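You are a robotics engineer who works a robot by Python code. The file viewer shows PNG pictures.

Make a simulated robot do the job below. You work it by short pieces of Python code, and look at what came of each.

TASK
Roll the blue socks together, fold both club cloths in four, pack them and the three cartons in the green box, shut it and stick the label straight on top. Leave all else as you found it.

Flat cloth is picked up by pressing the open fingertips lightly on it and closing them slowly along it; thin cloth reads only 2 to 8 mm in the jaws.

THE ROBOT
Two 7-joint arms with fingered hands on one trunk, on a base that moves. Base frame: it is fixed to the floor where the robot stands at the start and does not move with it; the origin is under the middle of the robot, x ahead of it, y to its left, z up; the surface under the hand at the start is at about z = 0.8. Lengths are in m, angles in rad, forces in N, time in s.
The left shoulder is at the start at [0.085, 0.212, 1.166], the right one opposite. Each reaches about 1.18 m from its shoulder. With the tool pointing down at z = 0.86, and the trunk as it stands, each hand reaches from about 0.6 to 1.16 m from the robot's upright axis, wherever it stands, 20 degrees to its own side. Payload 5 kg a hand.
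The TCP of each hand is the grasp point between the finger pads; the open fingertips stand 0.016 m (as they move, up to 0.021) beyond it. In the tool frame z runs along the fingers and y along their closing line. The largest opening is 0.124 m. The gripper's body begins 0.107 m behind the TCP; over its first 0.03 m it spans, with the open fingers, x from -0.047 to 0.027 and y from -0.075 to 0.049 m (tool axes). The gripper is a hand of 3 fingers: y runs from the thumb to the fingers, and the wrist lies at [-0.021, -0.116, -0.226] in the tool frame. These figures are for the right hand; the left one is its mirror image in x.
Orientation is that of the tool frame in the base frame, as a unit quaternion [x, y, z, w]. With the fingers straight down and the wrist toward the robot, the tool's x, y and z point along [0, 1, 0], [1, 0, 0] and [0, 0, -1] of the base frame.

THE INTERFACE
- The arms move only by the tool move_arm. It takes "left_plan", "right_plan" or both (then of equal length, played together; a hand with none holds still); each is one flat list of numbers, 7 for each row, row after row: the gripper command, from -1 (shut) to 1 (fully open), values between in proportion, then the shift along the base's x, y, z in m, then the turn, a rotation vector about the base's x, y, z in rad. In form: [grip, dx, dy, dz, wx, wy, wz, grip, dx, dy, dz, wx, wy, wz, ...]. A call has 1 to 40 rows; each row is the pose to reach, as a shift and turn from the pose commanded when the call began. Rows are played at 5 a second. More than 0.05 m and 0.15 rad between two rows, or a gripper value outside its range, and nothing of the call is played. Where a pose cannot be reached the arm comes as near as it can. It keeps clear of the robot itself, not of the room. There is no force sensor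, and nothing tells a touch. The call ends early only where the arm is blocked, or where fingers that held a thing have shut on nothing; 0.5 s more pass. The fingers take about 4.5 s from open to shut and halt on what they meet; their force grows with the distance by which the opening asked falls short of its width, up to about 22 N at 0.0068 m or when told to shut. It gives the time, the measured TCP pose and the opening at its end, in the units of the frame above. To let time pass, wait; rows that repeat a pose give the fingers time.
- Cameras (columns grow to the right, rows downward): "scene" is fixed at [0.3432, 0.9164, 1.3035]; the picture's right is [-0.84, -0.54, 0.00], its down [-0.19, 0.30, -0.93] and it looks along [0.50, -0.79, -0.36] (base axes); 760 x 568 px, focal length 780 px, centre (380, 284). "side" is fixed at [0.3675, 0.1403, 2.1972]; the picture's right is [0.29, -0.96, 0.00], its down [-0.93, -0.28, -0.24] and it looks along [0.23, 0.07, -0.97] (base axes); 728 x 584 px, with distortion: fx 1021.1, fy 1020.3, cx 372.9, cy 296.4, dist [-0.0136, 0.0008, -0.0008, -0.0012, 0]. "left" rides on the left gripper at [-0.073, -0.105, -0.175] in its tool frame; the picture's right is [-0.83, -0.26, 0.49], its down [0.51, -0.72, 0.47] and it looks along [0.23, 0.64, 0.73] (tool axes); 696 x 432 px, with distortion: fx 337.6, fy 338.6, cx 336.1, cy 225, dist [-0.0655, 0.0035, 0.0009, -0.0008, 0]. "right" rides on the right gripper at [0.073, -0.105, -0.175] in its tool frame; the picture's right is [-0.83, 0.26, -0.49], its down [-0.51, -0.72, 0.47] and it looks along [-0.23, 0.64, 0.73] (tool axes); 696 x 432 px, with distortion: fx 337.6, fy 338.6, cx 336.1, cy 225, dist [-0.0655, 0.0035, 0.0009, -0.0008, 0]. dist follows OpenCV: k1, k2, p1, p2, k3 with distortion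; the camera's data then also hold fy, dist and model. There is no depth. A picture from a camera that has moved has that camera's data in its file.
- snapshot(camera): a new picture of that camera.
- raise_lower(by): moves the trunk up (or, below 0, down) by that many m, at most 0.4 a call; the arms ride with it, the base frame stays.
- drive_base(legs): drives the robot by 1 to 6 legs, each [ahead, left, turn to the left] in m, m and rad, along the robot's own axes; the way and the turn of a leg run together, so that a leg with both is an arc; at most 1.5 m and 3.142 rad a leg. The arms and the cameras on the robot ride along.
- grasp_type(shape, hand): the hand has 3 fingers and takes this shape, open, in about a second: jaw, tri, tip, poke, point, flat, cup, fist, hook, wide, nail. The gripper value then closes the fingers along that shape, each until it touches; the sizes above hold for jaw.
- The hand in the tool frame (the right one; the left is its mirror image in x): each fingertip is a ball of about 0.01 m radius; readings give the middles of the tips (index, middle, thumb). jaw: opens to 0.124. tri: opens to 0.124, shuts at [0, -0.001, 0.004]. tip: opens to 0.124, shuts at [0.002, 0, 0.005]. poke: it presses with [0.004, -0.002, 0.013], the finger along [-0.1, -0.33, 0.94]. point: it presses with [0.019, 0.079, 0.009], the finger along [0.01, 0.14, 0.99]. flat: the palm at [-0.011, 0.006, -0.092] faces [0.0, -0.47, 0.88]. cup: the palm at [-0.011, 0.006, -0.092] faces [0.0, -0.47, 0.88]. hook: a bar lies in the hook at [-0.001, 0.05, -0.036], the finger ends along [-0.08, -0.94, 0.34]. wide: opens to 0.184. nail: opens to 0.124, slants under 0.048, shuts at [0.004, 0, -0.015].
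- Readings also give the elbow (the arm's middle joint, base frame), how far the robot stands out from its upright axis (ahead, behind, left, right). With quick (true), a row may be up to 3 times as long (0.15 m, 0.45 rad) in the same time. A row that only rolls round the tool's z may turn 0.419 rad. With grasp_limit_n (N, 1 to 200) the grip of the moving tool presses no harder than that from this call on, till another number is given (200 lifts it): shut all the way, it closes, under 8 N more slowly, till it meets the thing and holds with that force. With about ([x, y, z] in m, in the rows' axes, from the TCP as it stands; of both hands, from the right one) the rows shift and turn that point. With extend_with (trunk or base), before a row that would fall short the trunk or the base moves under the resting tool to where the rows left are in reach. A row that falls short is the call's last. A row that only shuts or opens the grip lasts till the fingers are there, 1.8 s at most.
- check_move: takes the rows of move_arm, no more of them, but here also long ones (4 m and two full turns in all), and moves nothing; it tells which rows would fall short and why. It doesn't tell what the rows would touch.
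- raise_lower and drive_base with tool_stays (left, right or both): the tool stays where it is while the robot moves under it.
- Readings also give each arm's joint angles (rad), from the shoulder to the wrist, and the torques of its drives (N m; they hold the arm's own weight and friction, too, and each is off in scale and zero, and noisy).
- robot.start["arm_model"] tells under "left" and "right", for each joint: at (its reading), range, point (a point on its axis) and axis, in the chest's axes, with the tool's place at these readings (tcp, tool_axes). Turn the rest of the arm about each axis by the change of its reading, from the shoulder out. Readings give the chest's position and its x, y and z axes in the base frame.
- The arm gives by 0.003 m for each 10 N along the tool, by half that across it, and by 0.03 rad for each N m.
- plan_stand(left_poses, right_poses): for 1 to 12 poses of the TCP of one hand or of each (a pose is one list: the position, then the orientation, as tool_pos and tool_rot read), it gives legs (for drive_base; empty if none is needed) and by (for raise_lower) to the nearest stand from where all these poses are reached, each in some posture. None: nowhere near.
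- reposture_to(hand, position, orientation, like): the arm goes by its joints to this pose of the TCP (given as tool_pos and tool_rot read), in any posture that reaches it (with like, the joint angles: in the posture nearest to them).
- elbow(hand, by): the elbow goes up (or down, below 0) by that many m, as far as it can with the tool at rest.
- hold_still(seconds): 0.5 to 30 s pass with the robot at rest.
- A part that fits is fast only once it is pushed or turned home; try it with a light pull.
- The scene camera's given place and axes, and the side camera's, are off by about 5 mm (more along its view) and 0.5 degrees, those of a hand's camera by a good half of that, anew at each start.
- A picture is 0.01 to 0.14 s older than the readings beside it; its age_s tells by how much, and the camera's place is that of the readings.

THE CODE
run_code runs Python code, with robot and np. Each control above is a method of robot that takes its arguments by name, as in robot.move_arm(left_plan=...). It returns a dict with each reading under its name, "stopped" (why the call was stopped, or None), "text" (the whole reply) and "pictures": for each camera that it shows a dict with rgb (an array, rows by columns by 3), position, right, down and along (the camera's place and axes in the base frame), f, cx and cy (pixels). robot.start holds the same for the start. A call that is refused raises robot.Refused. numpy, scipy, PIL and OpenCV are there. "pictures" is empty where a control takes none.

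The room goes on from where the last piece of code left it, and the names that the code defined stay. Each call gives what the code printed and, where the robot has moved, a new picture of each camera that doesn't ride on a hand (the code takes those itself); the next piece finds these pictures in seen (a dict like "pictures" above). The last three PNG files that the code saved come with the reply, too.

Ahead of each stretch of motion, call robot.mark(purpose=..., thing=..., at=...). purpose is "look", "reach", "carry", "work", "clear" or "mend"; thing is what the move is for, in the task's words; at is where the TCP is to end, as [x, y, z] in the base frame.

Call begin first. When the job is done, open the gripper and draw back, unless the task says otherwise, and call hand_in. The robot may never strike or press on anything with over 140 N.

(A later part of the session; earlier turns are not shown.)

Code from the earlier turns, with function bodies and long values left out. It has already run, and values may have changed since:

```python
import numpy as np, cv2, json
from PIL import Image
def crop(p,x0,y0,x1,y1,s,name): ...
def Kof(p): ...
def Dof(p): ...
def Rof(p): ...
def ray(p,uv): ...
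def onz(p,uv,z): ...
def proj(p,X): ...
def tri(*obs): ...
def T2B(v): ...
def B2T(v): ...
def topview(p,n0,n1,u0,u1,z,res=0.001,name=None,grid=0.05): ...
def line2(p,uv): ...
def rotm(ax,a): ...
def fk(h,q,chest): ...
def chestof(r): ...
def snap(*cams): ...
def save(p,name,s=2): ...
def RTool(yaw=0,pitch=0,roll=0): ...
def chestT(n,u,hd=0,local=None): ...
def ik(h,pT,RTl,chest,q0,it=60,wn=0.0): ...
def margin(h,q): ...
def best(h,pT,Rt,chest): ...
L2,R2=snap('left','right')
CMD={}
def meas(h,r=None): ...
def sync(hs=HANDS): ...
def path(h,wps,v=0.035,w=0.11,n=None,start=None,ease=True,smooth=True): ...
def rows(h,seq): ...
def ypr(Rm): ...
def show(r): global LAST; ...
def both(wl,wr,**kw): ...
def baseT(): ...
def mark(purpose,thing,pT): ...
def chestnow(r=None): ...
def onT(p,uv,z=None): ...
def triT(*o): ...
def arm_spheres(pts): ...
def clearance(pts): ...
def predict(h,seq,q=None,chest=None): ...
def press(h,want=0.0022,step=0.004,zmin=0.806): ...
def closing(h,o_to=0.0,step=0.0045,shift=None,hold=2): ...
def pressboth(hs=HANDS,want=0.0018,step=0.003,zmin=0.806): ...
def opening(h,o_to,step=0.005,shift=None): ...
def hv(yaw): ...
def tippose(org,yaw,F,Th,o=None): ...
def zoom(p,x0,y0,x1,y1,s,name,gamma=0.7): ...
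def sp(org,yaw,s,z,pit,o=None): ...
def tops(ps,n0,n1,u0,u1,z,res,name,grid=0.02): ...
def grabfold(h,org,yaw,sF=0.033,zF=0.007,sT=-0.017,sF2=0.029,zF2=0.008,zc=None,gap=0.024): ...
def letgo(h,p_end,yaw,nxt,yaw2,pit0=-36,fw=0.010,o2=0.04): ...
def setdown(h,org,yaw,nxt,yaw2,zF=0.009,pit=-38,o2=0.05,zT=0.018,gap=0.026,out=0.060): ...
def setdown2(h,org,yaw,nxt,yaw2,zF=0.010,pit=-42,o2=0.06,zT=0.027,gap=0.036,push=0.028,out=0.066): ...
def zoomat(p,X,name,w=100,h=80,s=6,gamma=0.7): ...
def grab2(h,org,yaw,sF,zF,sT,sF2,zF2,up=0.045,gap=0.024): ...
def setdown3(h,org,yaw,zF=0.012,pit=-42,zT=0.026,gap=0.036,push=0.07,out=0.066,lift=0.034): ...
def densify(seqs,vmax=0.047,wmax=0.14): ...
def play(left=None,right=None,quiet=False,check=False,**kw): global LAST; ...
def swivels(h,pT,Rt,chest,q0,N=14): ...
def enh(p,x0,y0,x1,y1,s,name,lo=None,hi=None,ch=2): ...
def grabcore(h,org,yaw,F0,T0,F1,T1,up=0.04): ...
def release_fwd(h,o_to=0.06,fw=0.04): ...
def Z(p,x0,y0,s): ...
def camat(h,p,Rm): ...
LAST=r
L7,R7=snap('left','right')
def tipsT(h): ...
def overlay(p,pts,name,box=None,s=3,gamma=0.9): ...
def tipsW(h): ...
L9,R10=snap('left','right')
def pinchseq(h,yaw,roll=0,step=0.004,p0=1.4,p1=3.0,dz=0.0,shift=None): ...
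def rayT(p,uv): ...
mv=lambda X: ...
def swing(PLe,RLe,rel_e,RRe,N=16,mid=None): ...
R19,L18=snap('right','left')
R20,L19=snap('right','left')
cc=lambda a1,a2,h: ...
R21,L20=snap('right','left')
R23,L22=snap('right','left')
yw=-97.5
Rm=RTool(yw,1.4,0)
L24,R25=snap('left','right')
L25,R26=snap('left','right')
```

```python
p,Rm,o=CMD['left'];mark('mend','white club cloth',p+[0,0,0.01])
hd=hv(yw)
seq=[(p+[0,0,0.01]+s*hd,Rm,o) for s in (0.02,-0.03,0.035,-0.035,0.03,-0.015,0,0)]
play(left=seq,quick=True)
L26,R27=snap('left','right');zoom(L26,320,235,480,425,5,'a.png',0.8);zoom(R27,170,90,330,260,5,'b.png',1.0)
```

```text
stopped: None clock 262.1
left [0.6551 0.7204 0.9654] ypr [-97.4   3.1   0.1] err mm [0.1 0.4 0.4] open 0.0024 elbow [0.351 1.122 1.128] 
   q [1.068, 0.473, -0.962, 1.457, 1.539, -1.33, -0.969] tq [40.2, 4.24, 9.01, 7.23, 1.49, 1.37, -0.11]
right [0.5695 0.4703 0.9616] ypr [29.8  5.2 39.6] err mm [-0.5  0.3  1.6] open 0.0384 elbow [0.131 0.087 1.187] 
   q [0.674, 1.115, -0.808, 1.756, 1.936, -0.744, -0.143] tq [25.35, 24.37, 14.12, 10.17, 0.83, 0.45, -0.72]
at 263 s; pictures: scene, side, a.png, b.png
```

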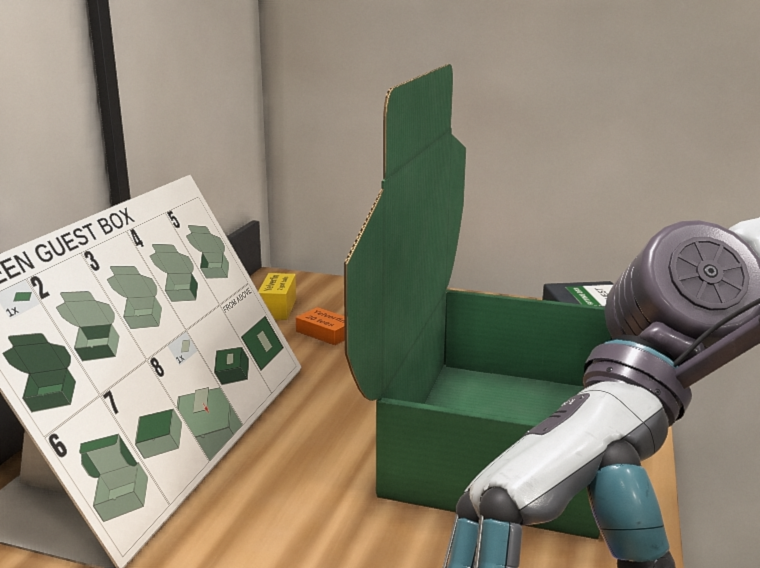

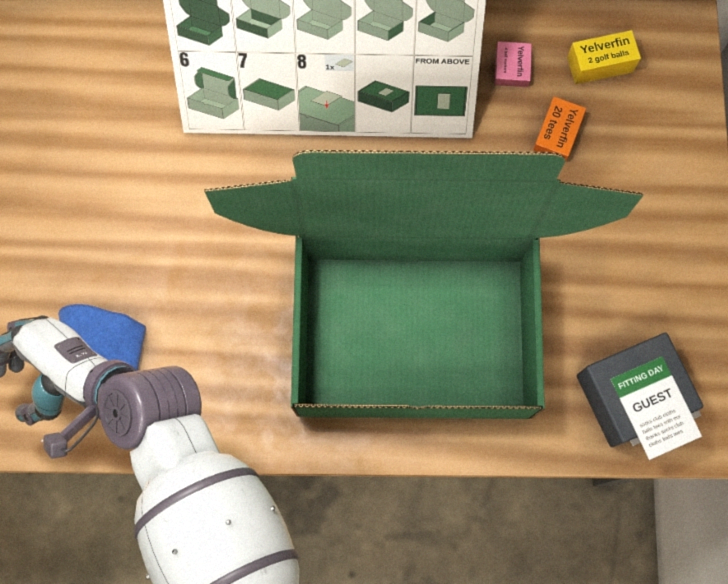

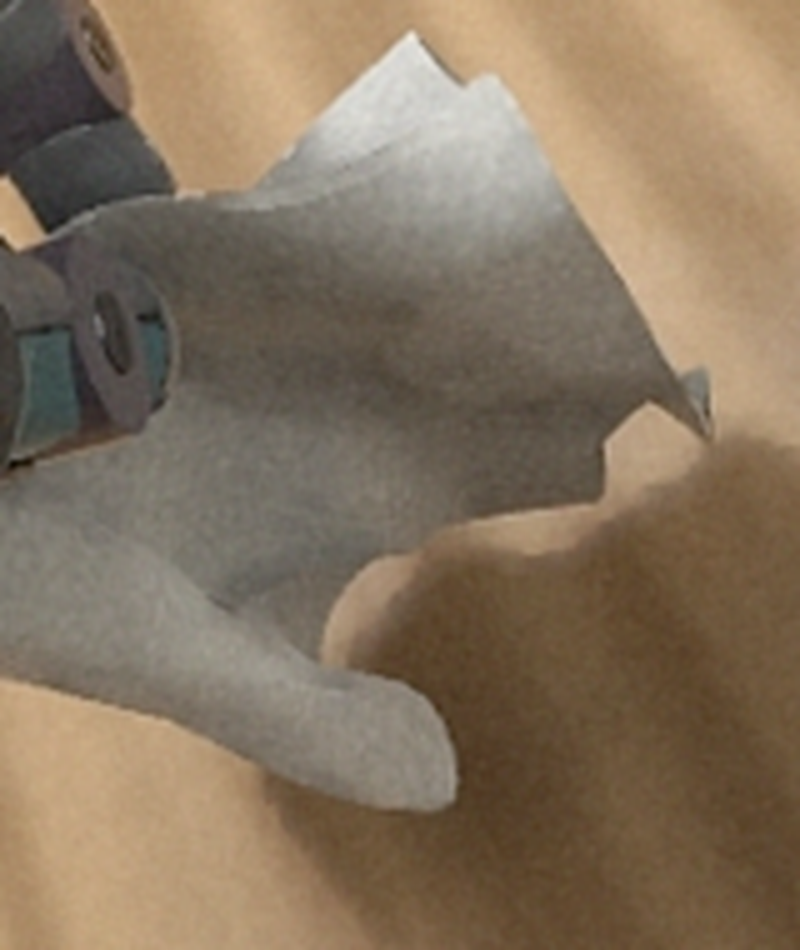

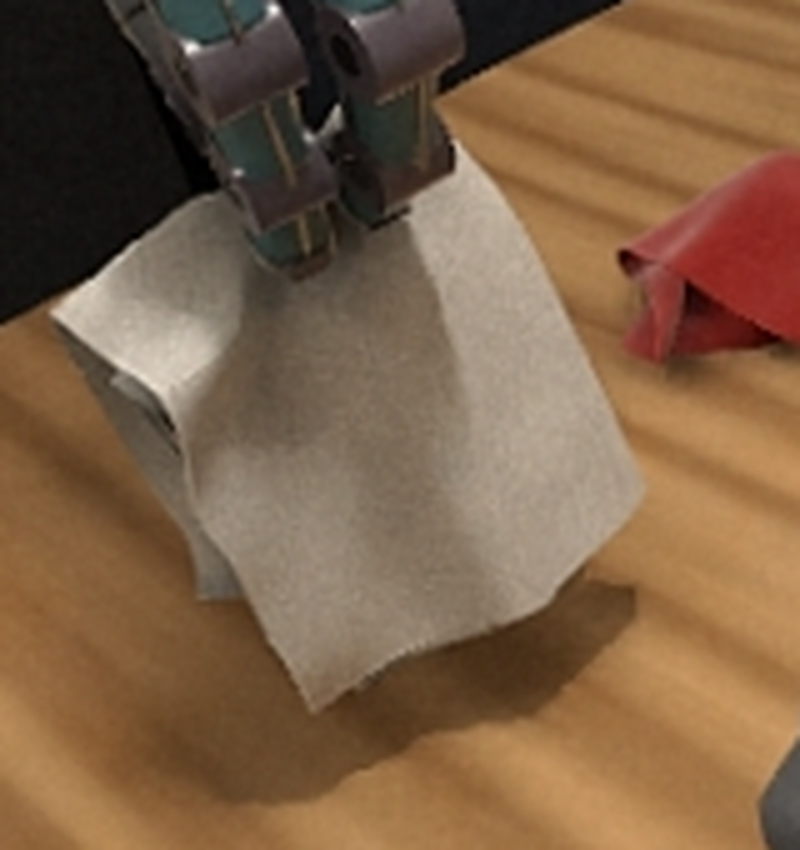

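```python
L27,R28=snap('left','right');zoom(L27,320,235,490,432,5,'a.png',0.8);zoom(R28,170,90,330,260,5,'b.png',1.0)
```

```text
at 264 s; pictures: a.png, b.png
```

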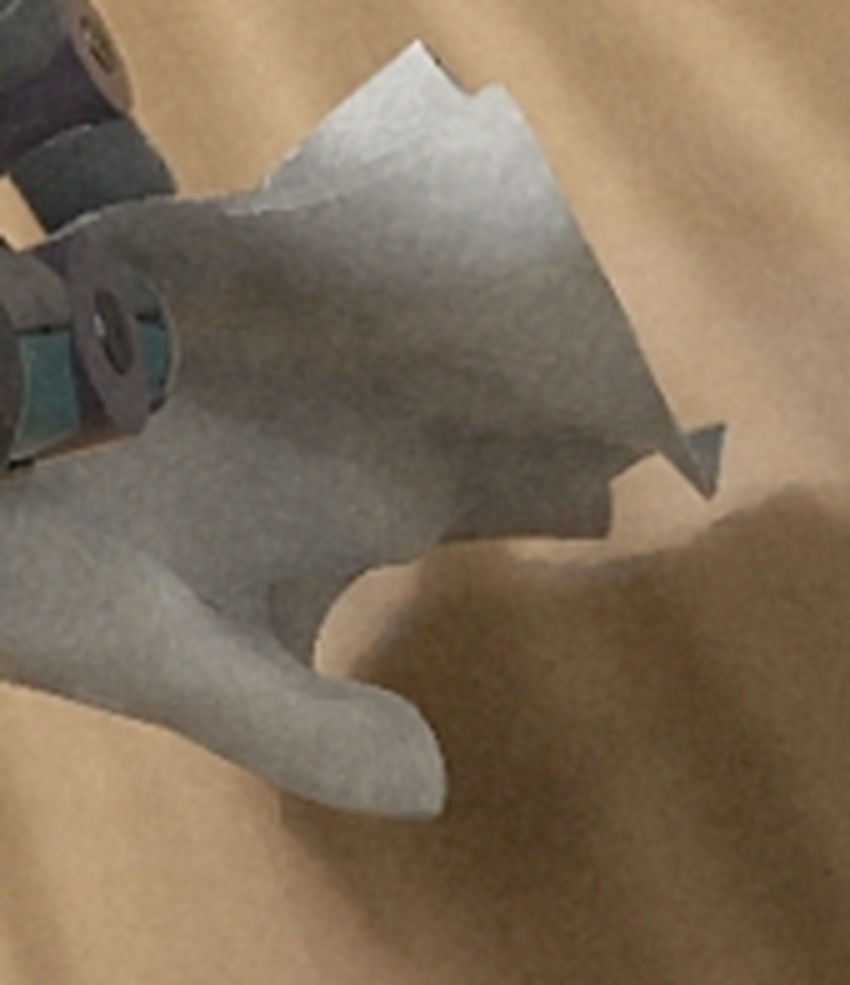

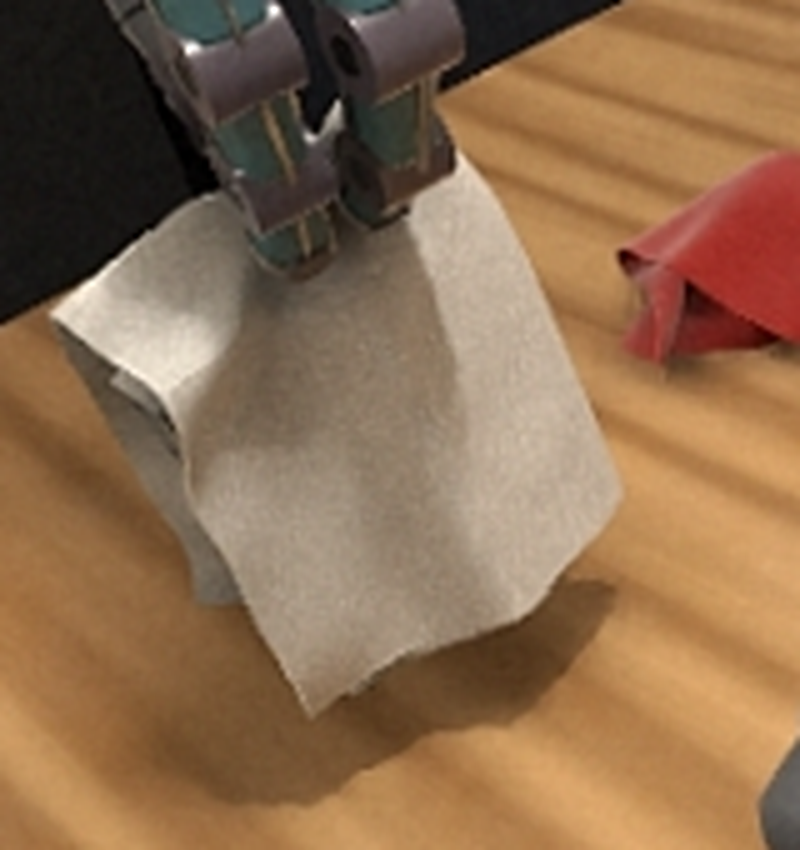

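```python
hd=hv(yw);p0=np.array([0.655,0.72,0])
P=lambda s,z:p0+s*hd+[0,0,z]
wl=[(P(0.015,0.92),RTool(yw,0,0),None),(P(0.06,0.872),RTool(yw,-10,0),None),(P(0.105,0.840),RTool(yw,-18,0),None),(P(0.13,0.826),RTool(yw,-22,0),None)]
sl=path('left',wl,v=0.018)
sr=path('right',[((0.54,0.43,0.99),RTool(30,5,40),None)],n=len(sl)//2)
predict('left',sl)
mark('work','white club cloth',P(0.13,0.826))
play(left=sl,right=sr)
L28,R29=snap('left','right');zoom(L28,280,180,600,432,3,'a.png',1.0);zoom(R29,130,150,400,400,3.5,'b.png',1.2)
```

```text
left q [ 1.12  0.13 -1.27  1.19  1.13 -1.33 -0.75] elbow [0.392 0.96  1.118] err 0.0002 margin 0.54 {}
stopped: None clock 267.6
left [0.6374 0.5913 0.8264] ypr [-97.4 -21.9  -0.4] err mm [-0.6  0.1  0.4] open 0.0021 elbow [0.394 0.96  1.121] 
   q [1.129, 0.136, -1.285, 1.19, 1.15, -1.328, -0.744] tq [41.4, -2.17, 7.74, 6.85, 0.4, 0.91, -0.2]
right [0.5396 0.4301 0.9911] ypr [29.9  5.2 39.6] err mm [-0.4  0.1  1.1] open 0.0384 elbow [0.096 0.062 1.225] 
   q [0.606, 1.232, -0.742, 1.817, 2.044, -0.752, -0.202] tq [22.08, 27.55, 14.26, 8.6, 0.87, 0.27, -0.74]
at 268 s; pictures: scene, side, a.png, b.png
```

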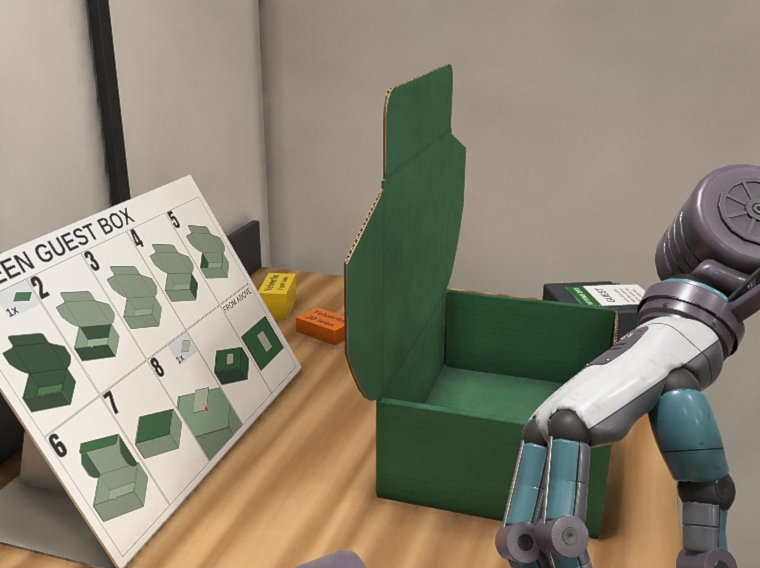

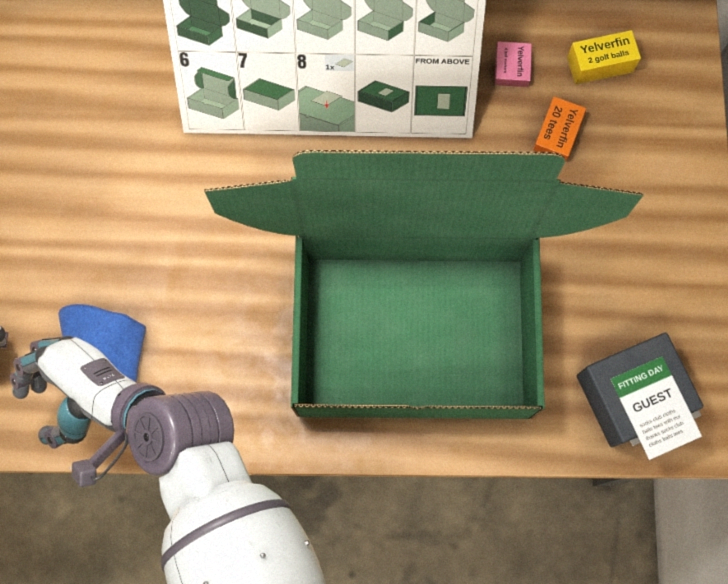

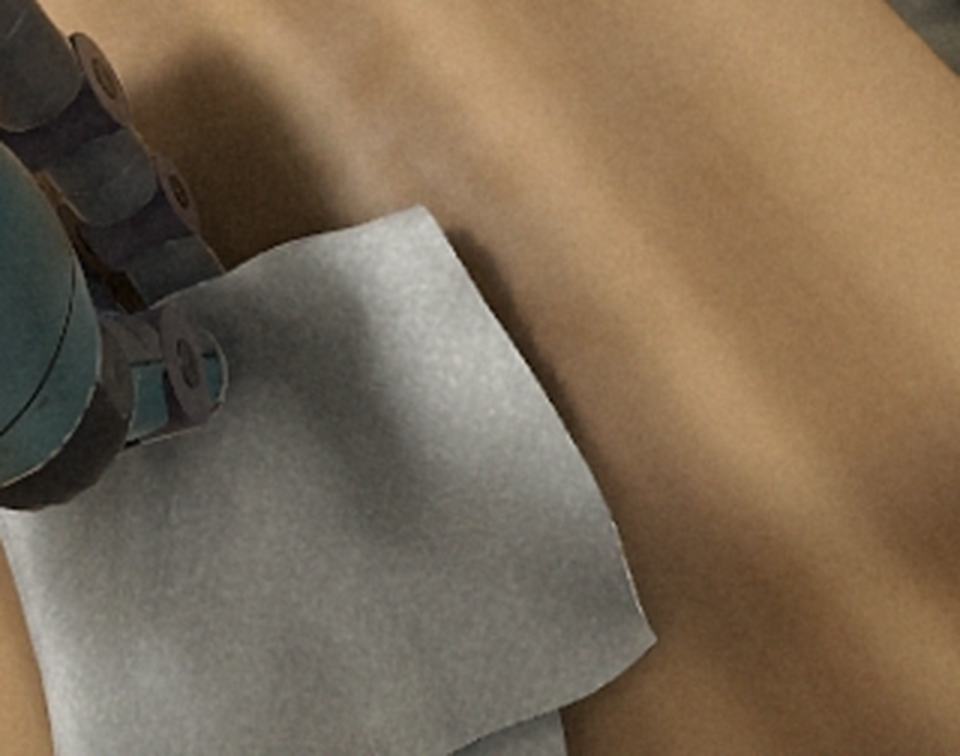

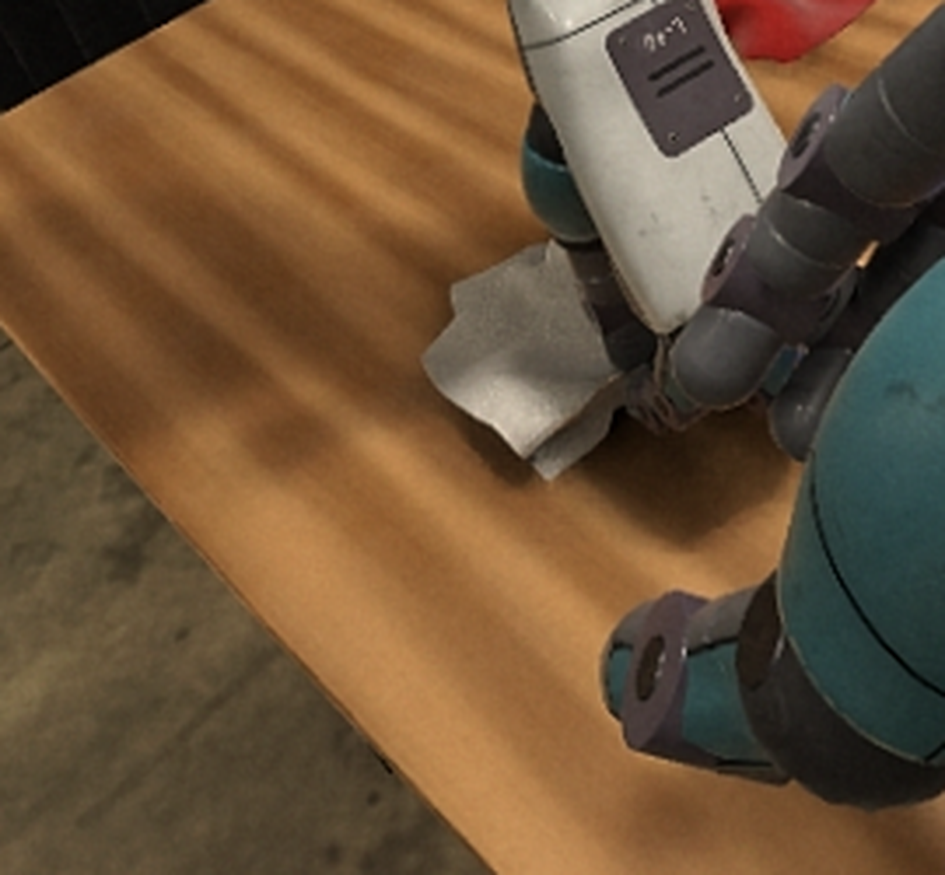

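```python
mark('clear','white club cloth',(0.66,0.68,0.93))
sl=opening('left',0.036,0.007,shift=0.014*hd+np.array([0,0,0.004]))
st=sl[-1]
sl+=path('left',[(st[0]+[0,0.004,0.035],None,None),((0.66,0.68,0.93),RTool(-70,0,0),None)],v=0.03,start=st)
play(left=sl)
L29,R30=snap('left','right');zoom(L29,280,130,600,432,3,'a.png',1.0);zoom(R30,130,150,400,400,3.5,'b.png',1.2)
tops([L29,R30],0.52,0.76,0.50,0.76,0.808,0.0005,'c.png')
```

```text
stopped: None clock 270.7
left [0.6593 0.6804 0.9301] ypr [-70.   -0.1  -0.2] err mm [-0.7  0.4  0.1] open 0.0336 elbow [0.338 1.115 1.104] 
   q [1.009, 0.463, -1.012, 1.576, 1.173, -1.133, -0.375] tq [39.3, 3.71, 8.61, 7.47, 0.66, 1.64, -0.1]
right [0.5395 0.4298 0.9909] ypr [29.8  5.2 39.6] err mm [-0.5 -0.2  0.9] open 0.0384 elbow [0.096 0.062 1.225] 
   q [0.606, 1.234, -0.742, 1.817, 2.044, -0.752, -0.202] tq [23.38, 27.58, 14.01, 9.05, 0.87, 0.21, -0.71]
at 271 s; pictures: scene, side, b.png, _t.png, c.png
```

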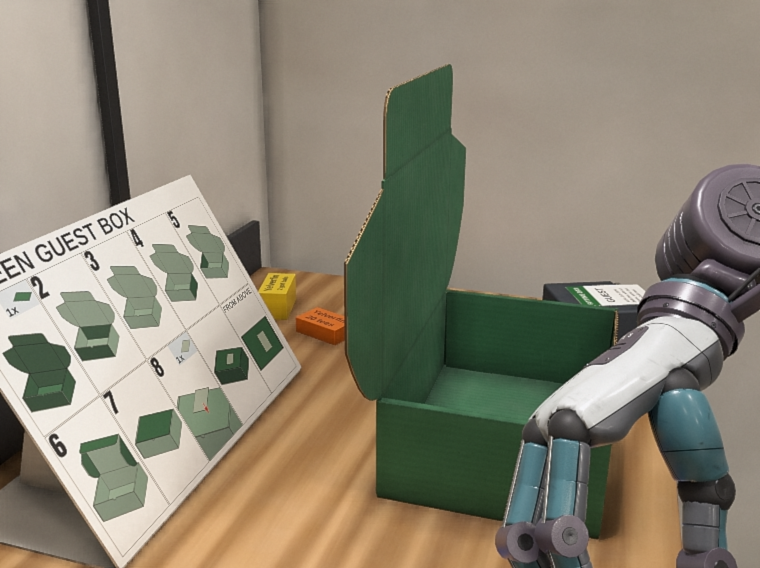

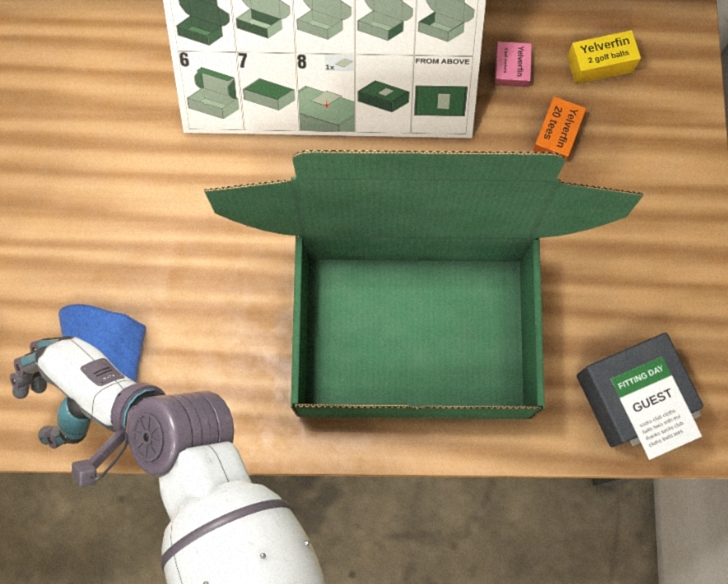

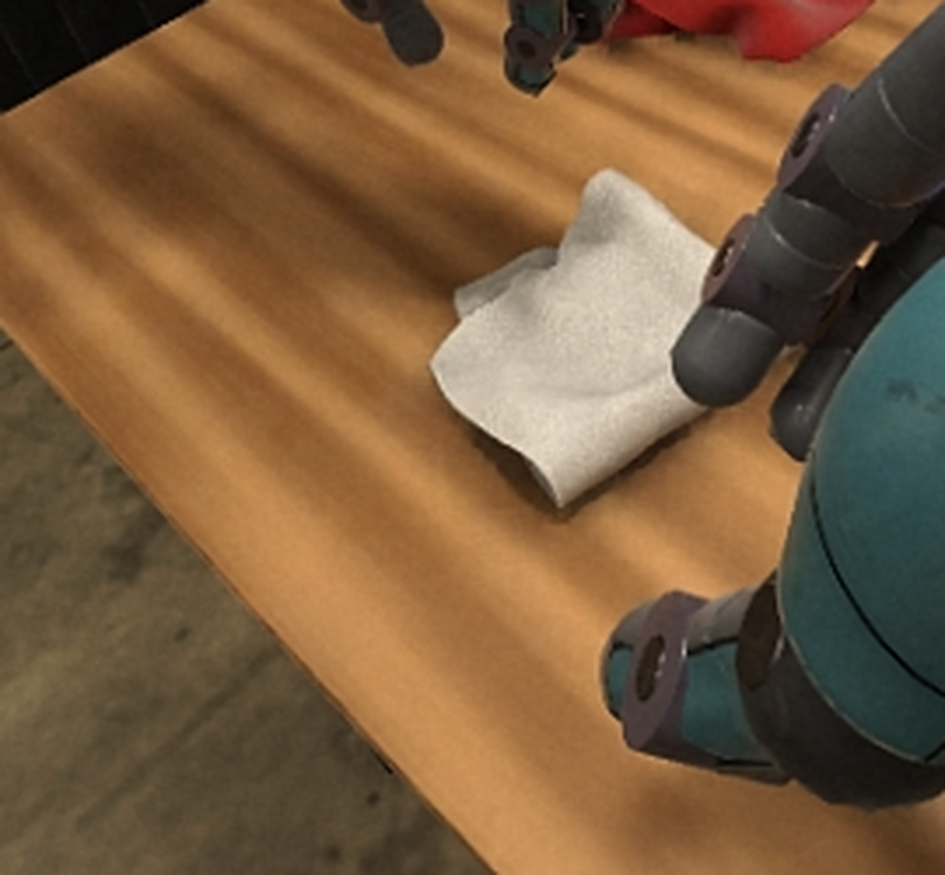

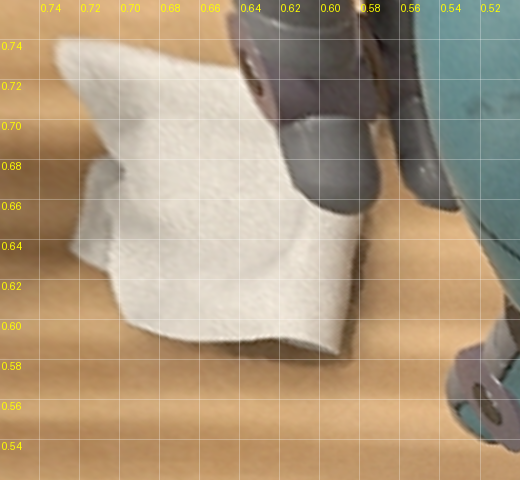

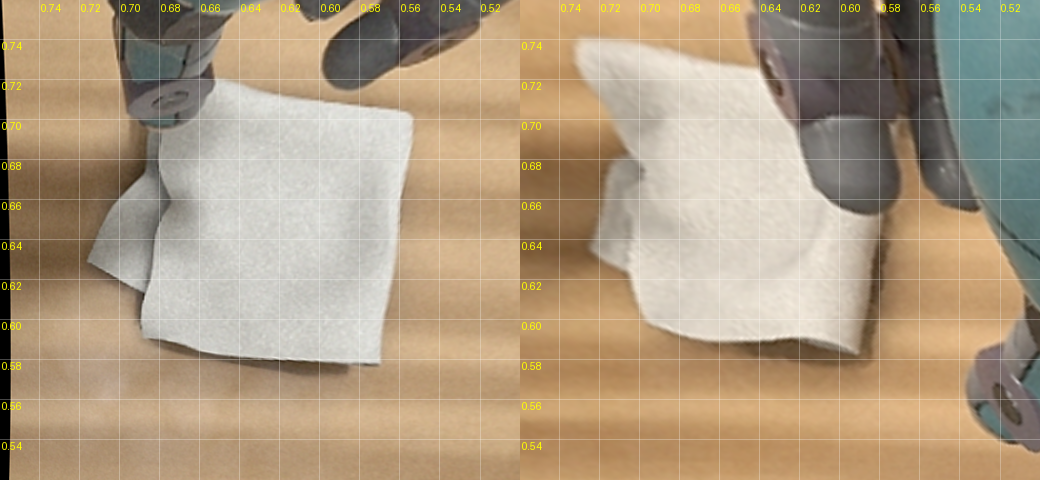

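```python
zoom(L29,320,220,500,410,5.5,'a.png',1.2);zoom(R30,235,185,365,310,8,'b.png',1.4);save(L28,'c.png',2)
```

```text
at 271 s; pictures: a.png, b.png, c.png
```

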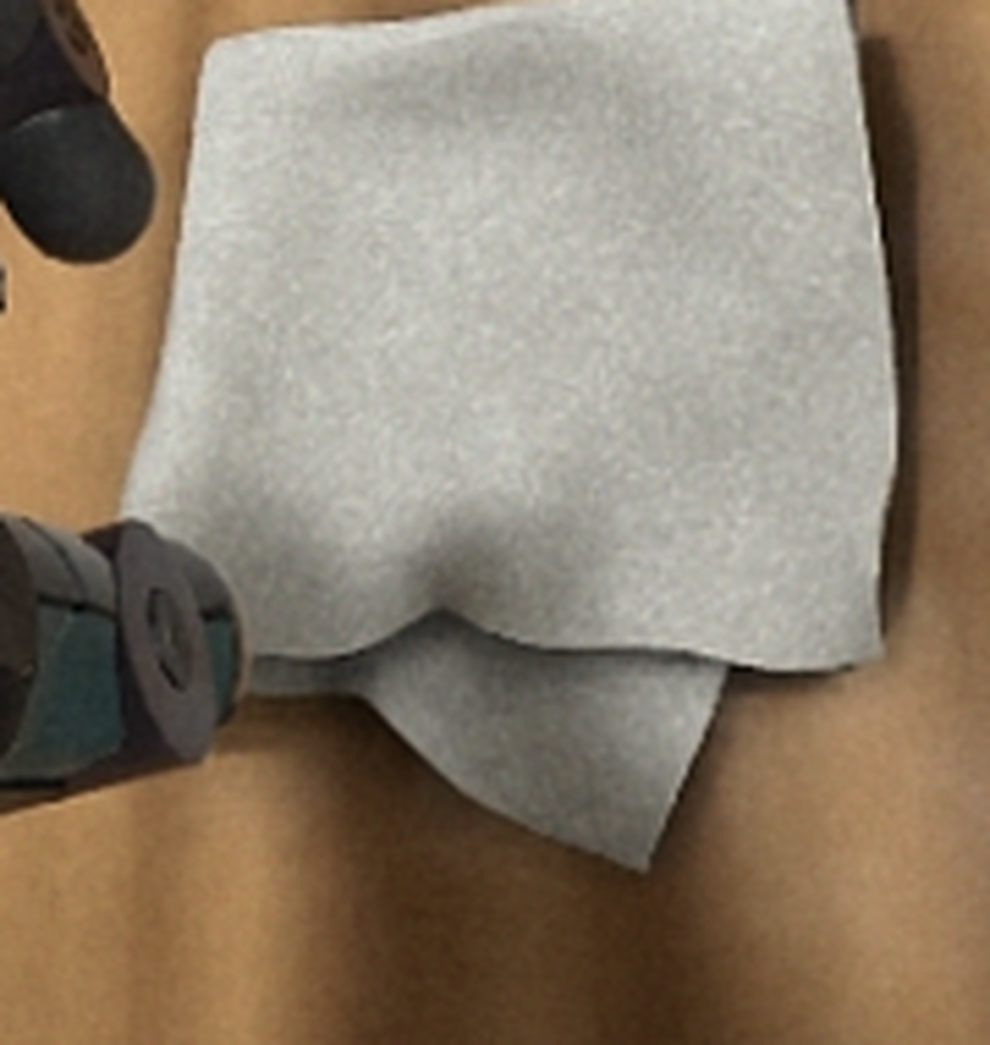

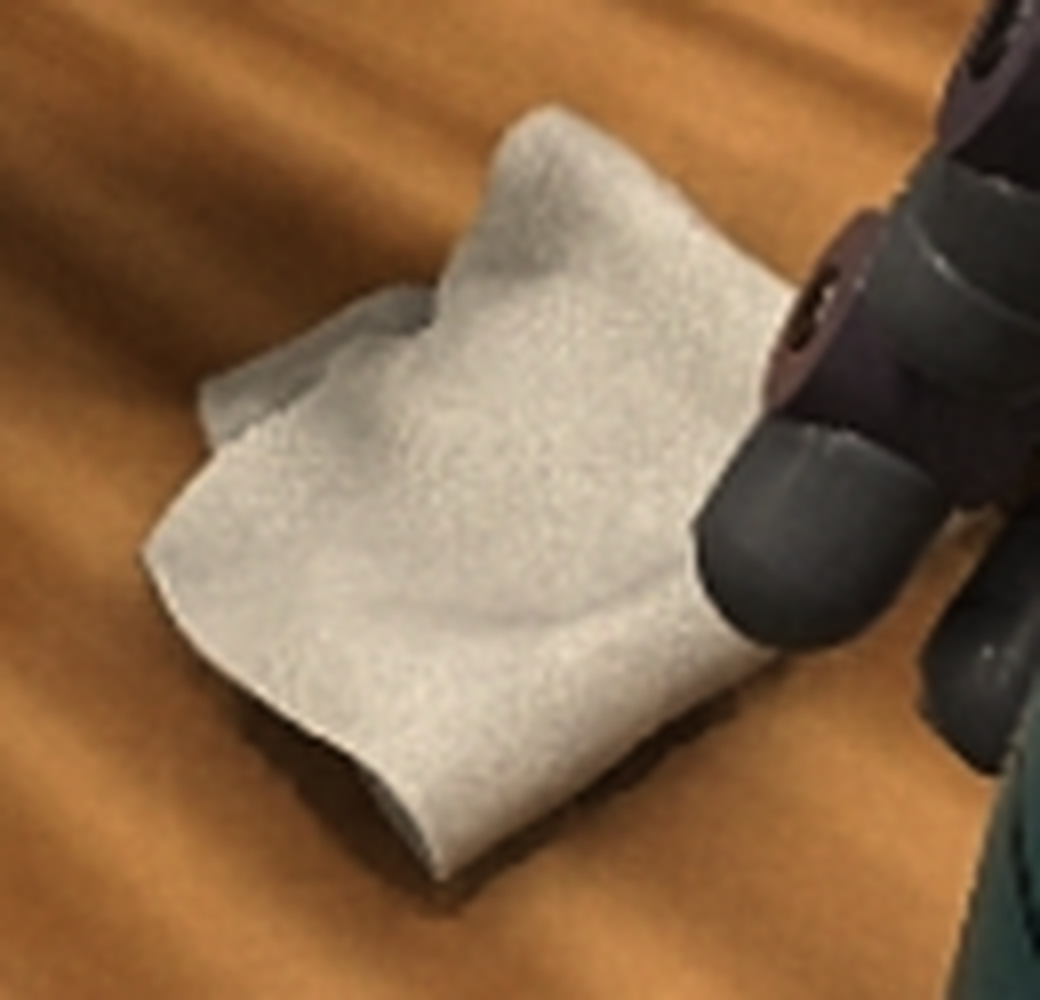

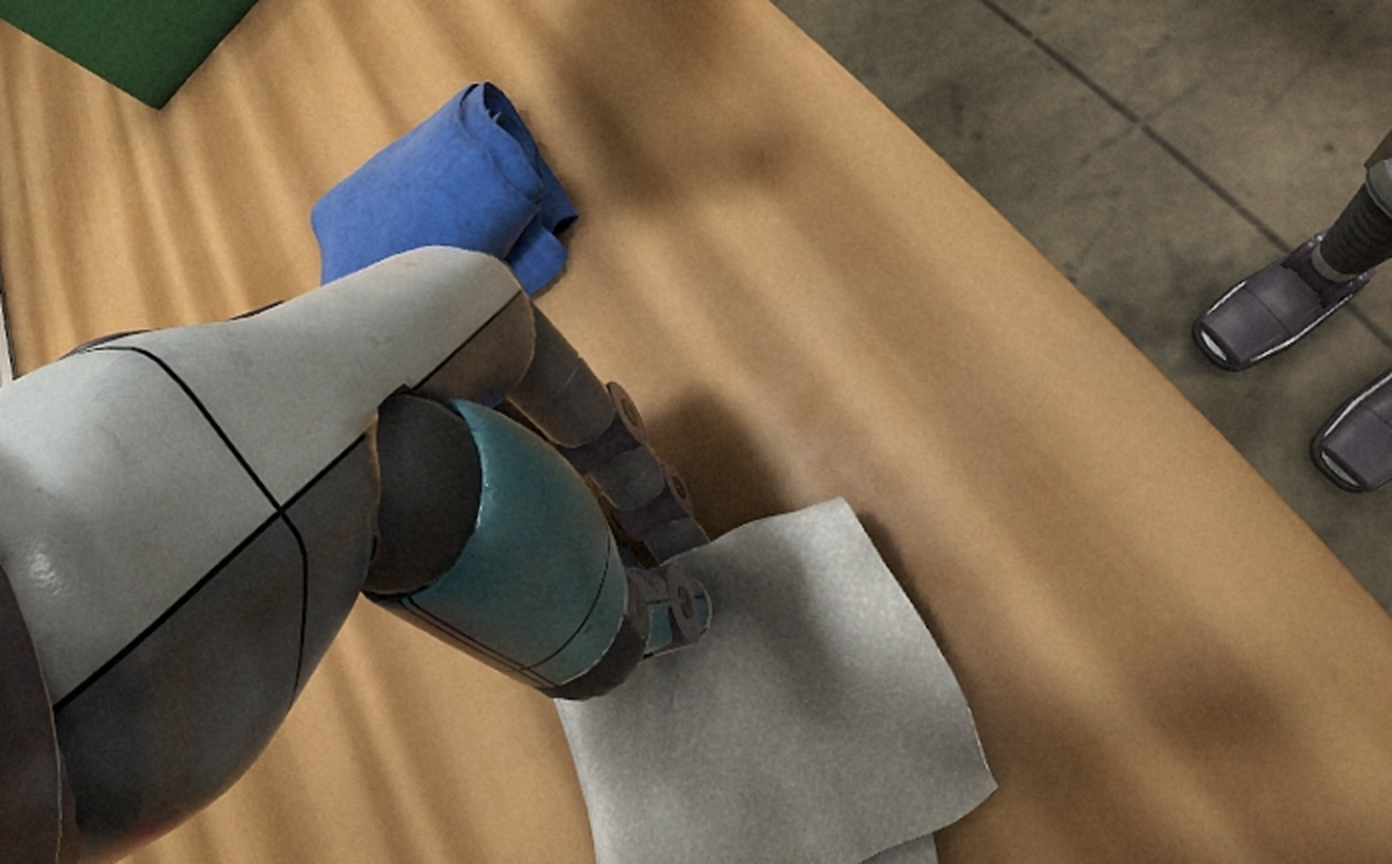

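```python
def multi(items,name,S=560,gamma=0.8):
    ims=[]
    for p,(x0,y0,x1,y1) in items:
        g=(255*(p['rgb']/255.)**gamma).astype('u1');s=S/max(x1-x0,y1-y0)
        ims.append(Image.fromarray(g).crop((x0,y0,x1,y1)).resize((int((x1-x0)*s),int((y1-y0)*s)),Image.LANCZOS))
    W=Image.new('RGB',(sum(i.width for i in ims),max(i.height for i in ims)));x=0
    for i in ims:W.paste(i,(x,0));x+=i.width
    W.save(name)
multi([(L7,(235,5,365,135)),(L9,(295,70,415,190))],'a.png',650)
multi([(R19,(175,110,305,240)),(R23,(255,60,400,205))],'b.png',650)
multi([(R20,(110,30,330,250)),(R21,(155,20,305,170))],'c.png',650)
```

```text
at 271 s; pictures: a.png, b.png, c.png
```

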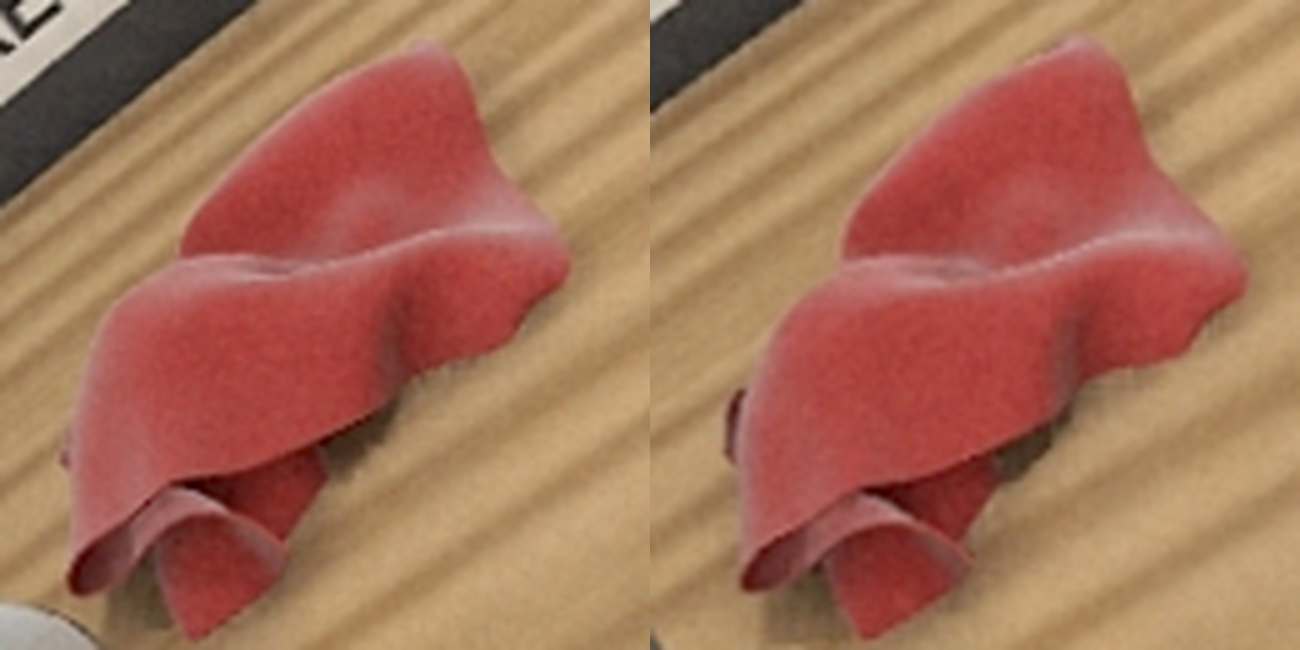

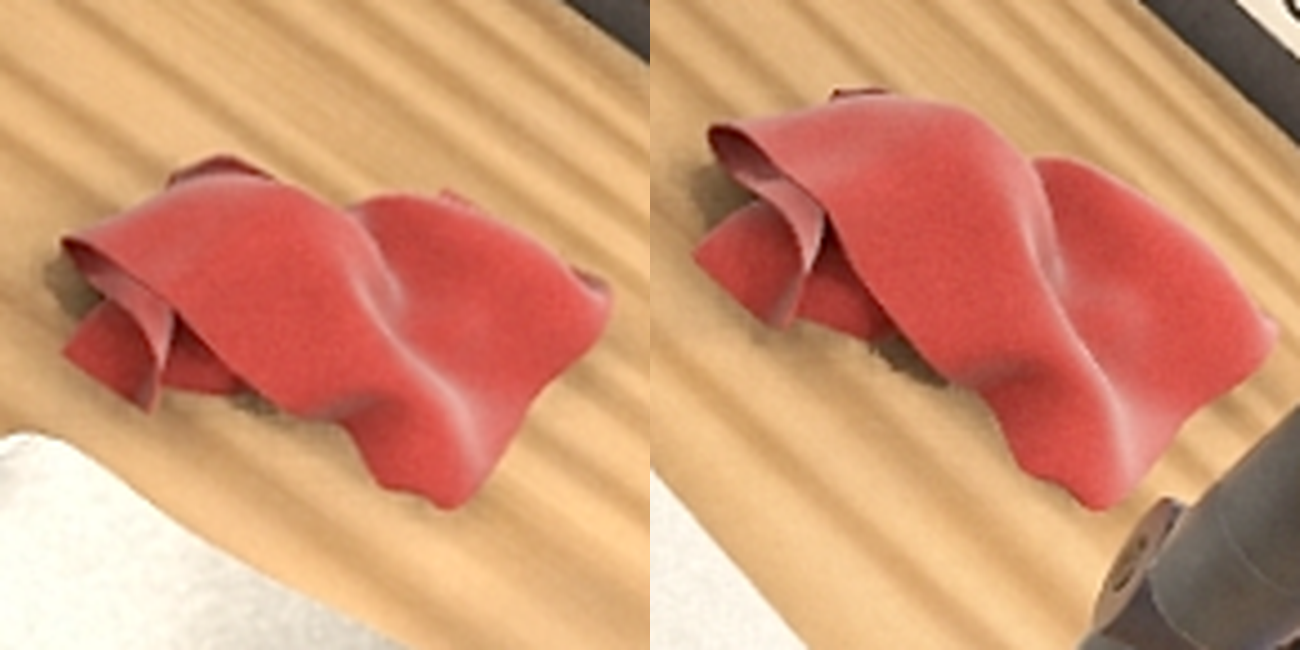

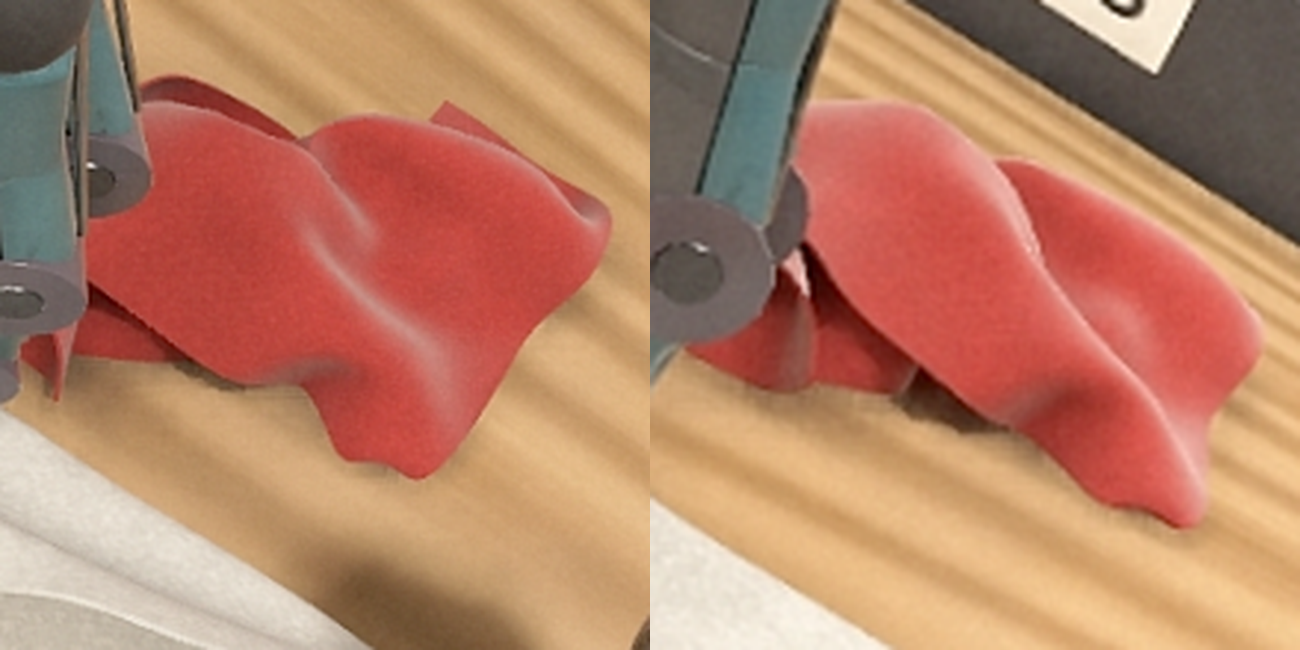

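```python
l9=Z(L9,295,70,650/120);r19=Z(R19,175,110,5);r23=Z(R23,255,60,650/145);r20=Z(R20,110,30,650/220);l7=Z(L7,235,5,5)
pts={'P':[l9(215,638),r19(65,352),r23(43,258),l7(193,640)],'P2':[l9(322,565),r19(150,412),r23(135,328),l7(287,555)],'loop':[l9(97,590),r19(62,240),r23(60,130),l7(75,595)],
'curltop':[l9(220,505),r19(150,315),r23(150,215),l7(180,500)],'Q':[r19(446,190),r20(446,101)],'Rt':[l9(597,275),r19(447,510),r20(420,478),r23(452,510)],'far':[l9(430,38),r19(612,297),r20(610,215)],'inner':[l9(350,470),r23(235,340)]}
for k,v in pts.items():
    X,e=triT(*v);print(k,np.round(X,3),np.round(e,4))
tops([L2,R19,R20],0.77,1.05,0.66,0.92,0.81,0.0006,'a.png')
```

```text
P [0.823 0.839 0.801] [0.0037 0.0024 0.0047 0.0033]
P2 [0.813 0.803 0.81 ] [0.004  0.0023 0.0052 0.0033]
loop [0.846 0.861 0.82 ] [0.0048 0.0028 0.0061 0.0039]
curltop [0.826 0.818 0.834] [0.005  0.0037 0.0055 0.0042]
Q [1.016 0.788 0.805] [0.0005 0.0005]
Rt [0.855 0.706 0.81 ] [0.0052 0.0024 0.0018 0.0025]
far [1.004 0.703 0.818] [0.0063 0.0022 0.0041]
inner [0.806 0.779 0.836] [0.0032 0.0032]
at 271 s; pictures: _t.png, a.png
```

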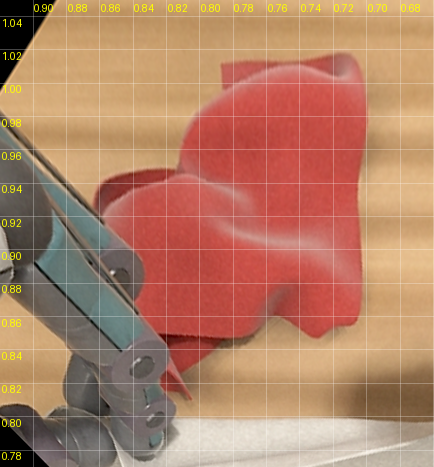

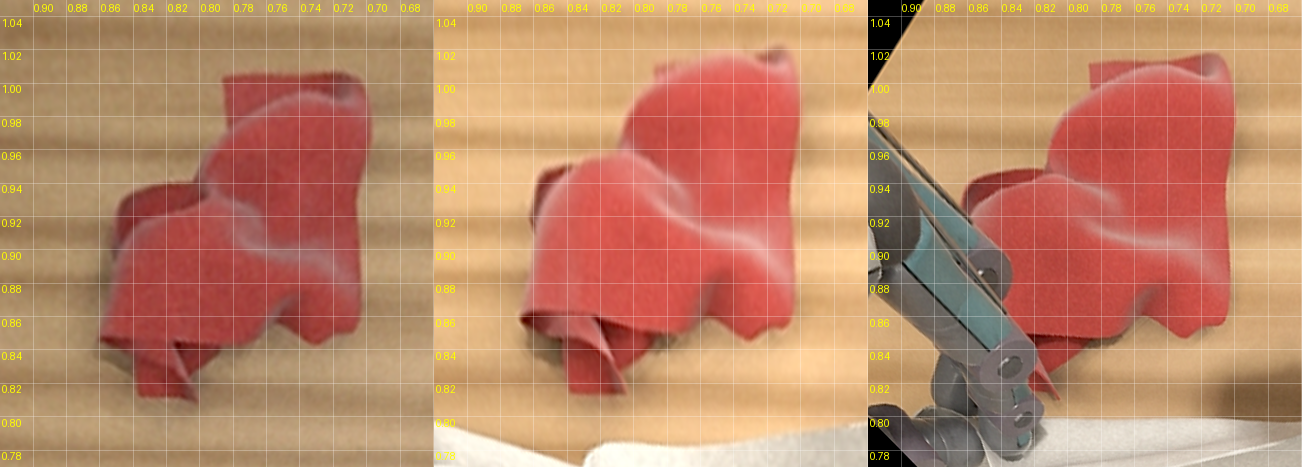

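```python
mark('reach','red club cloth',(0.818,0.812,0.822))
pl=both([((0.785,0.825,0.885),RTool(-42,10,0),0.03)],[((0.60,0.60,0.97),RTool(25,5,45),0.04)],v=0.035)
predict('left',pl['left']);predict('right',pl['right'])
play(**pl)
L30,R31=snap('left','right');save(L30,'a.png',2);save(R31,'b.png',2)
```

```text
left q [ 0.91  0.55 -0.86  1.39  1.05 -0.82 -0.23] elbow [0.297 1.157 1.087] err 0.0 margin 0.88 {}
right q [ 0.78  0.95 -0.93  1.8   1.66 -0.63  0.25] elbow [0.19  0.134 1.146] err 0.0 margin 0.69 {}
stopped: None clock 272.6
left [0.7851 0.8254 0.8853] ypr [-42.1  10.   -0. ] err mm [0.1 0.4 0.3] open 0.0315 elbow [0.296 1.154 1.086] 
   q [0.899, 0.546, -0.846, 1.381, 1.051, -0.824, -0.241] tq [38.47, 7.36, 7.52, 9.56, 0.56, 2.24, -0.13]
right [0.6001 0.5994 0.9708] ypr [24.9  5.  45.1] err mm [ 0.1 -0.6  0.8] open 0.0384 elbow [0.19  0.133 1.148] 
   q [0.787, 0.949, -0.932, 1.798, 1.663, -0.63, 0.253] tq [27.82, 15.71, 12.93, 11.73, 0.48, 0.81, -0.72]
at 273 s; pictures: scene, side, a.png, b.png
```

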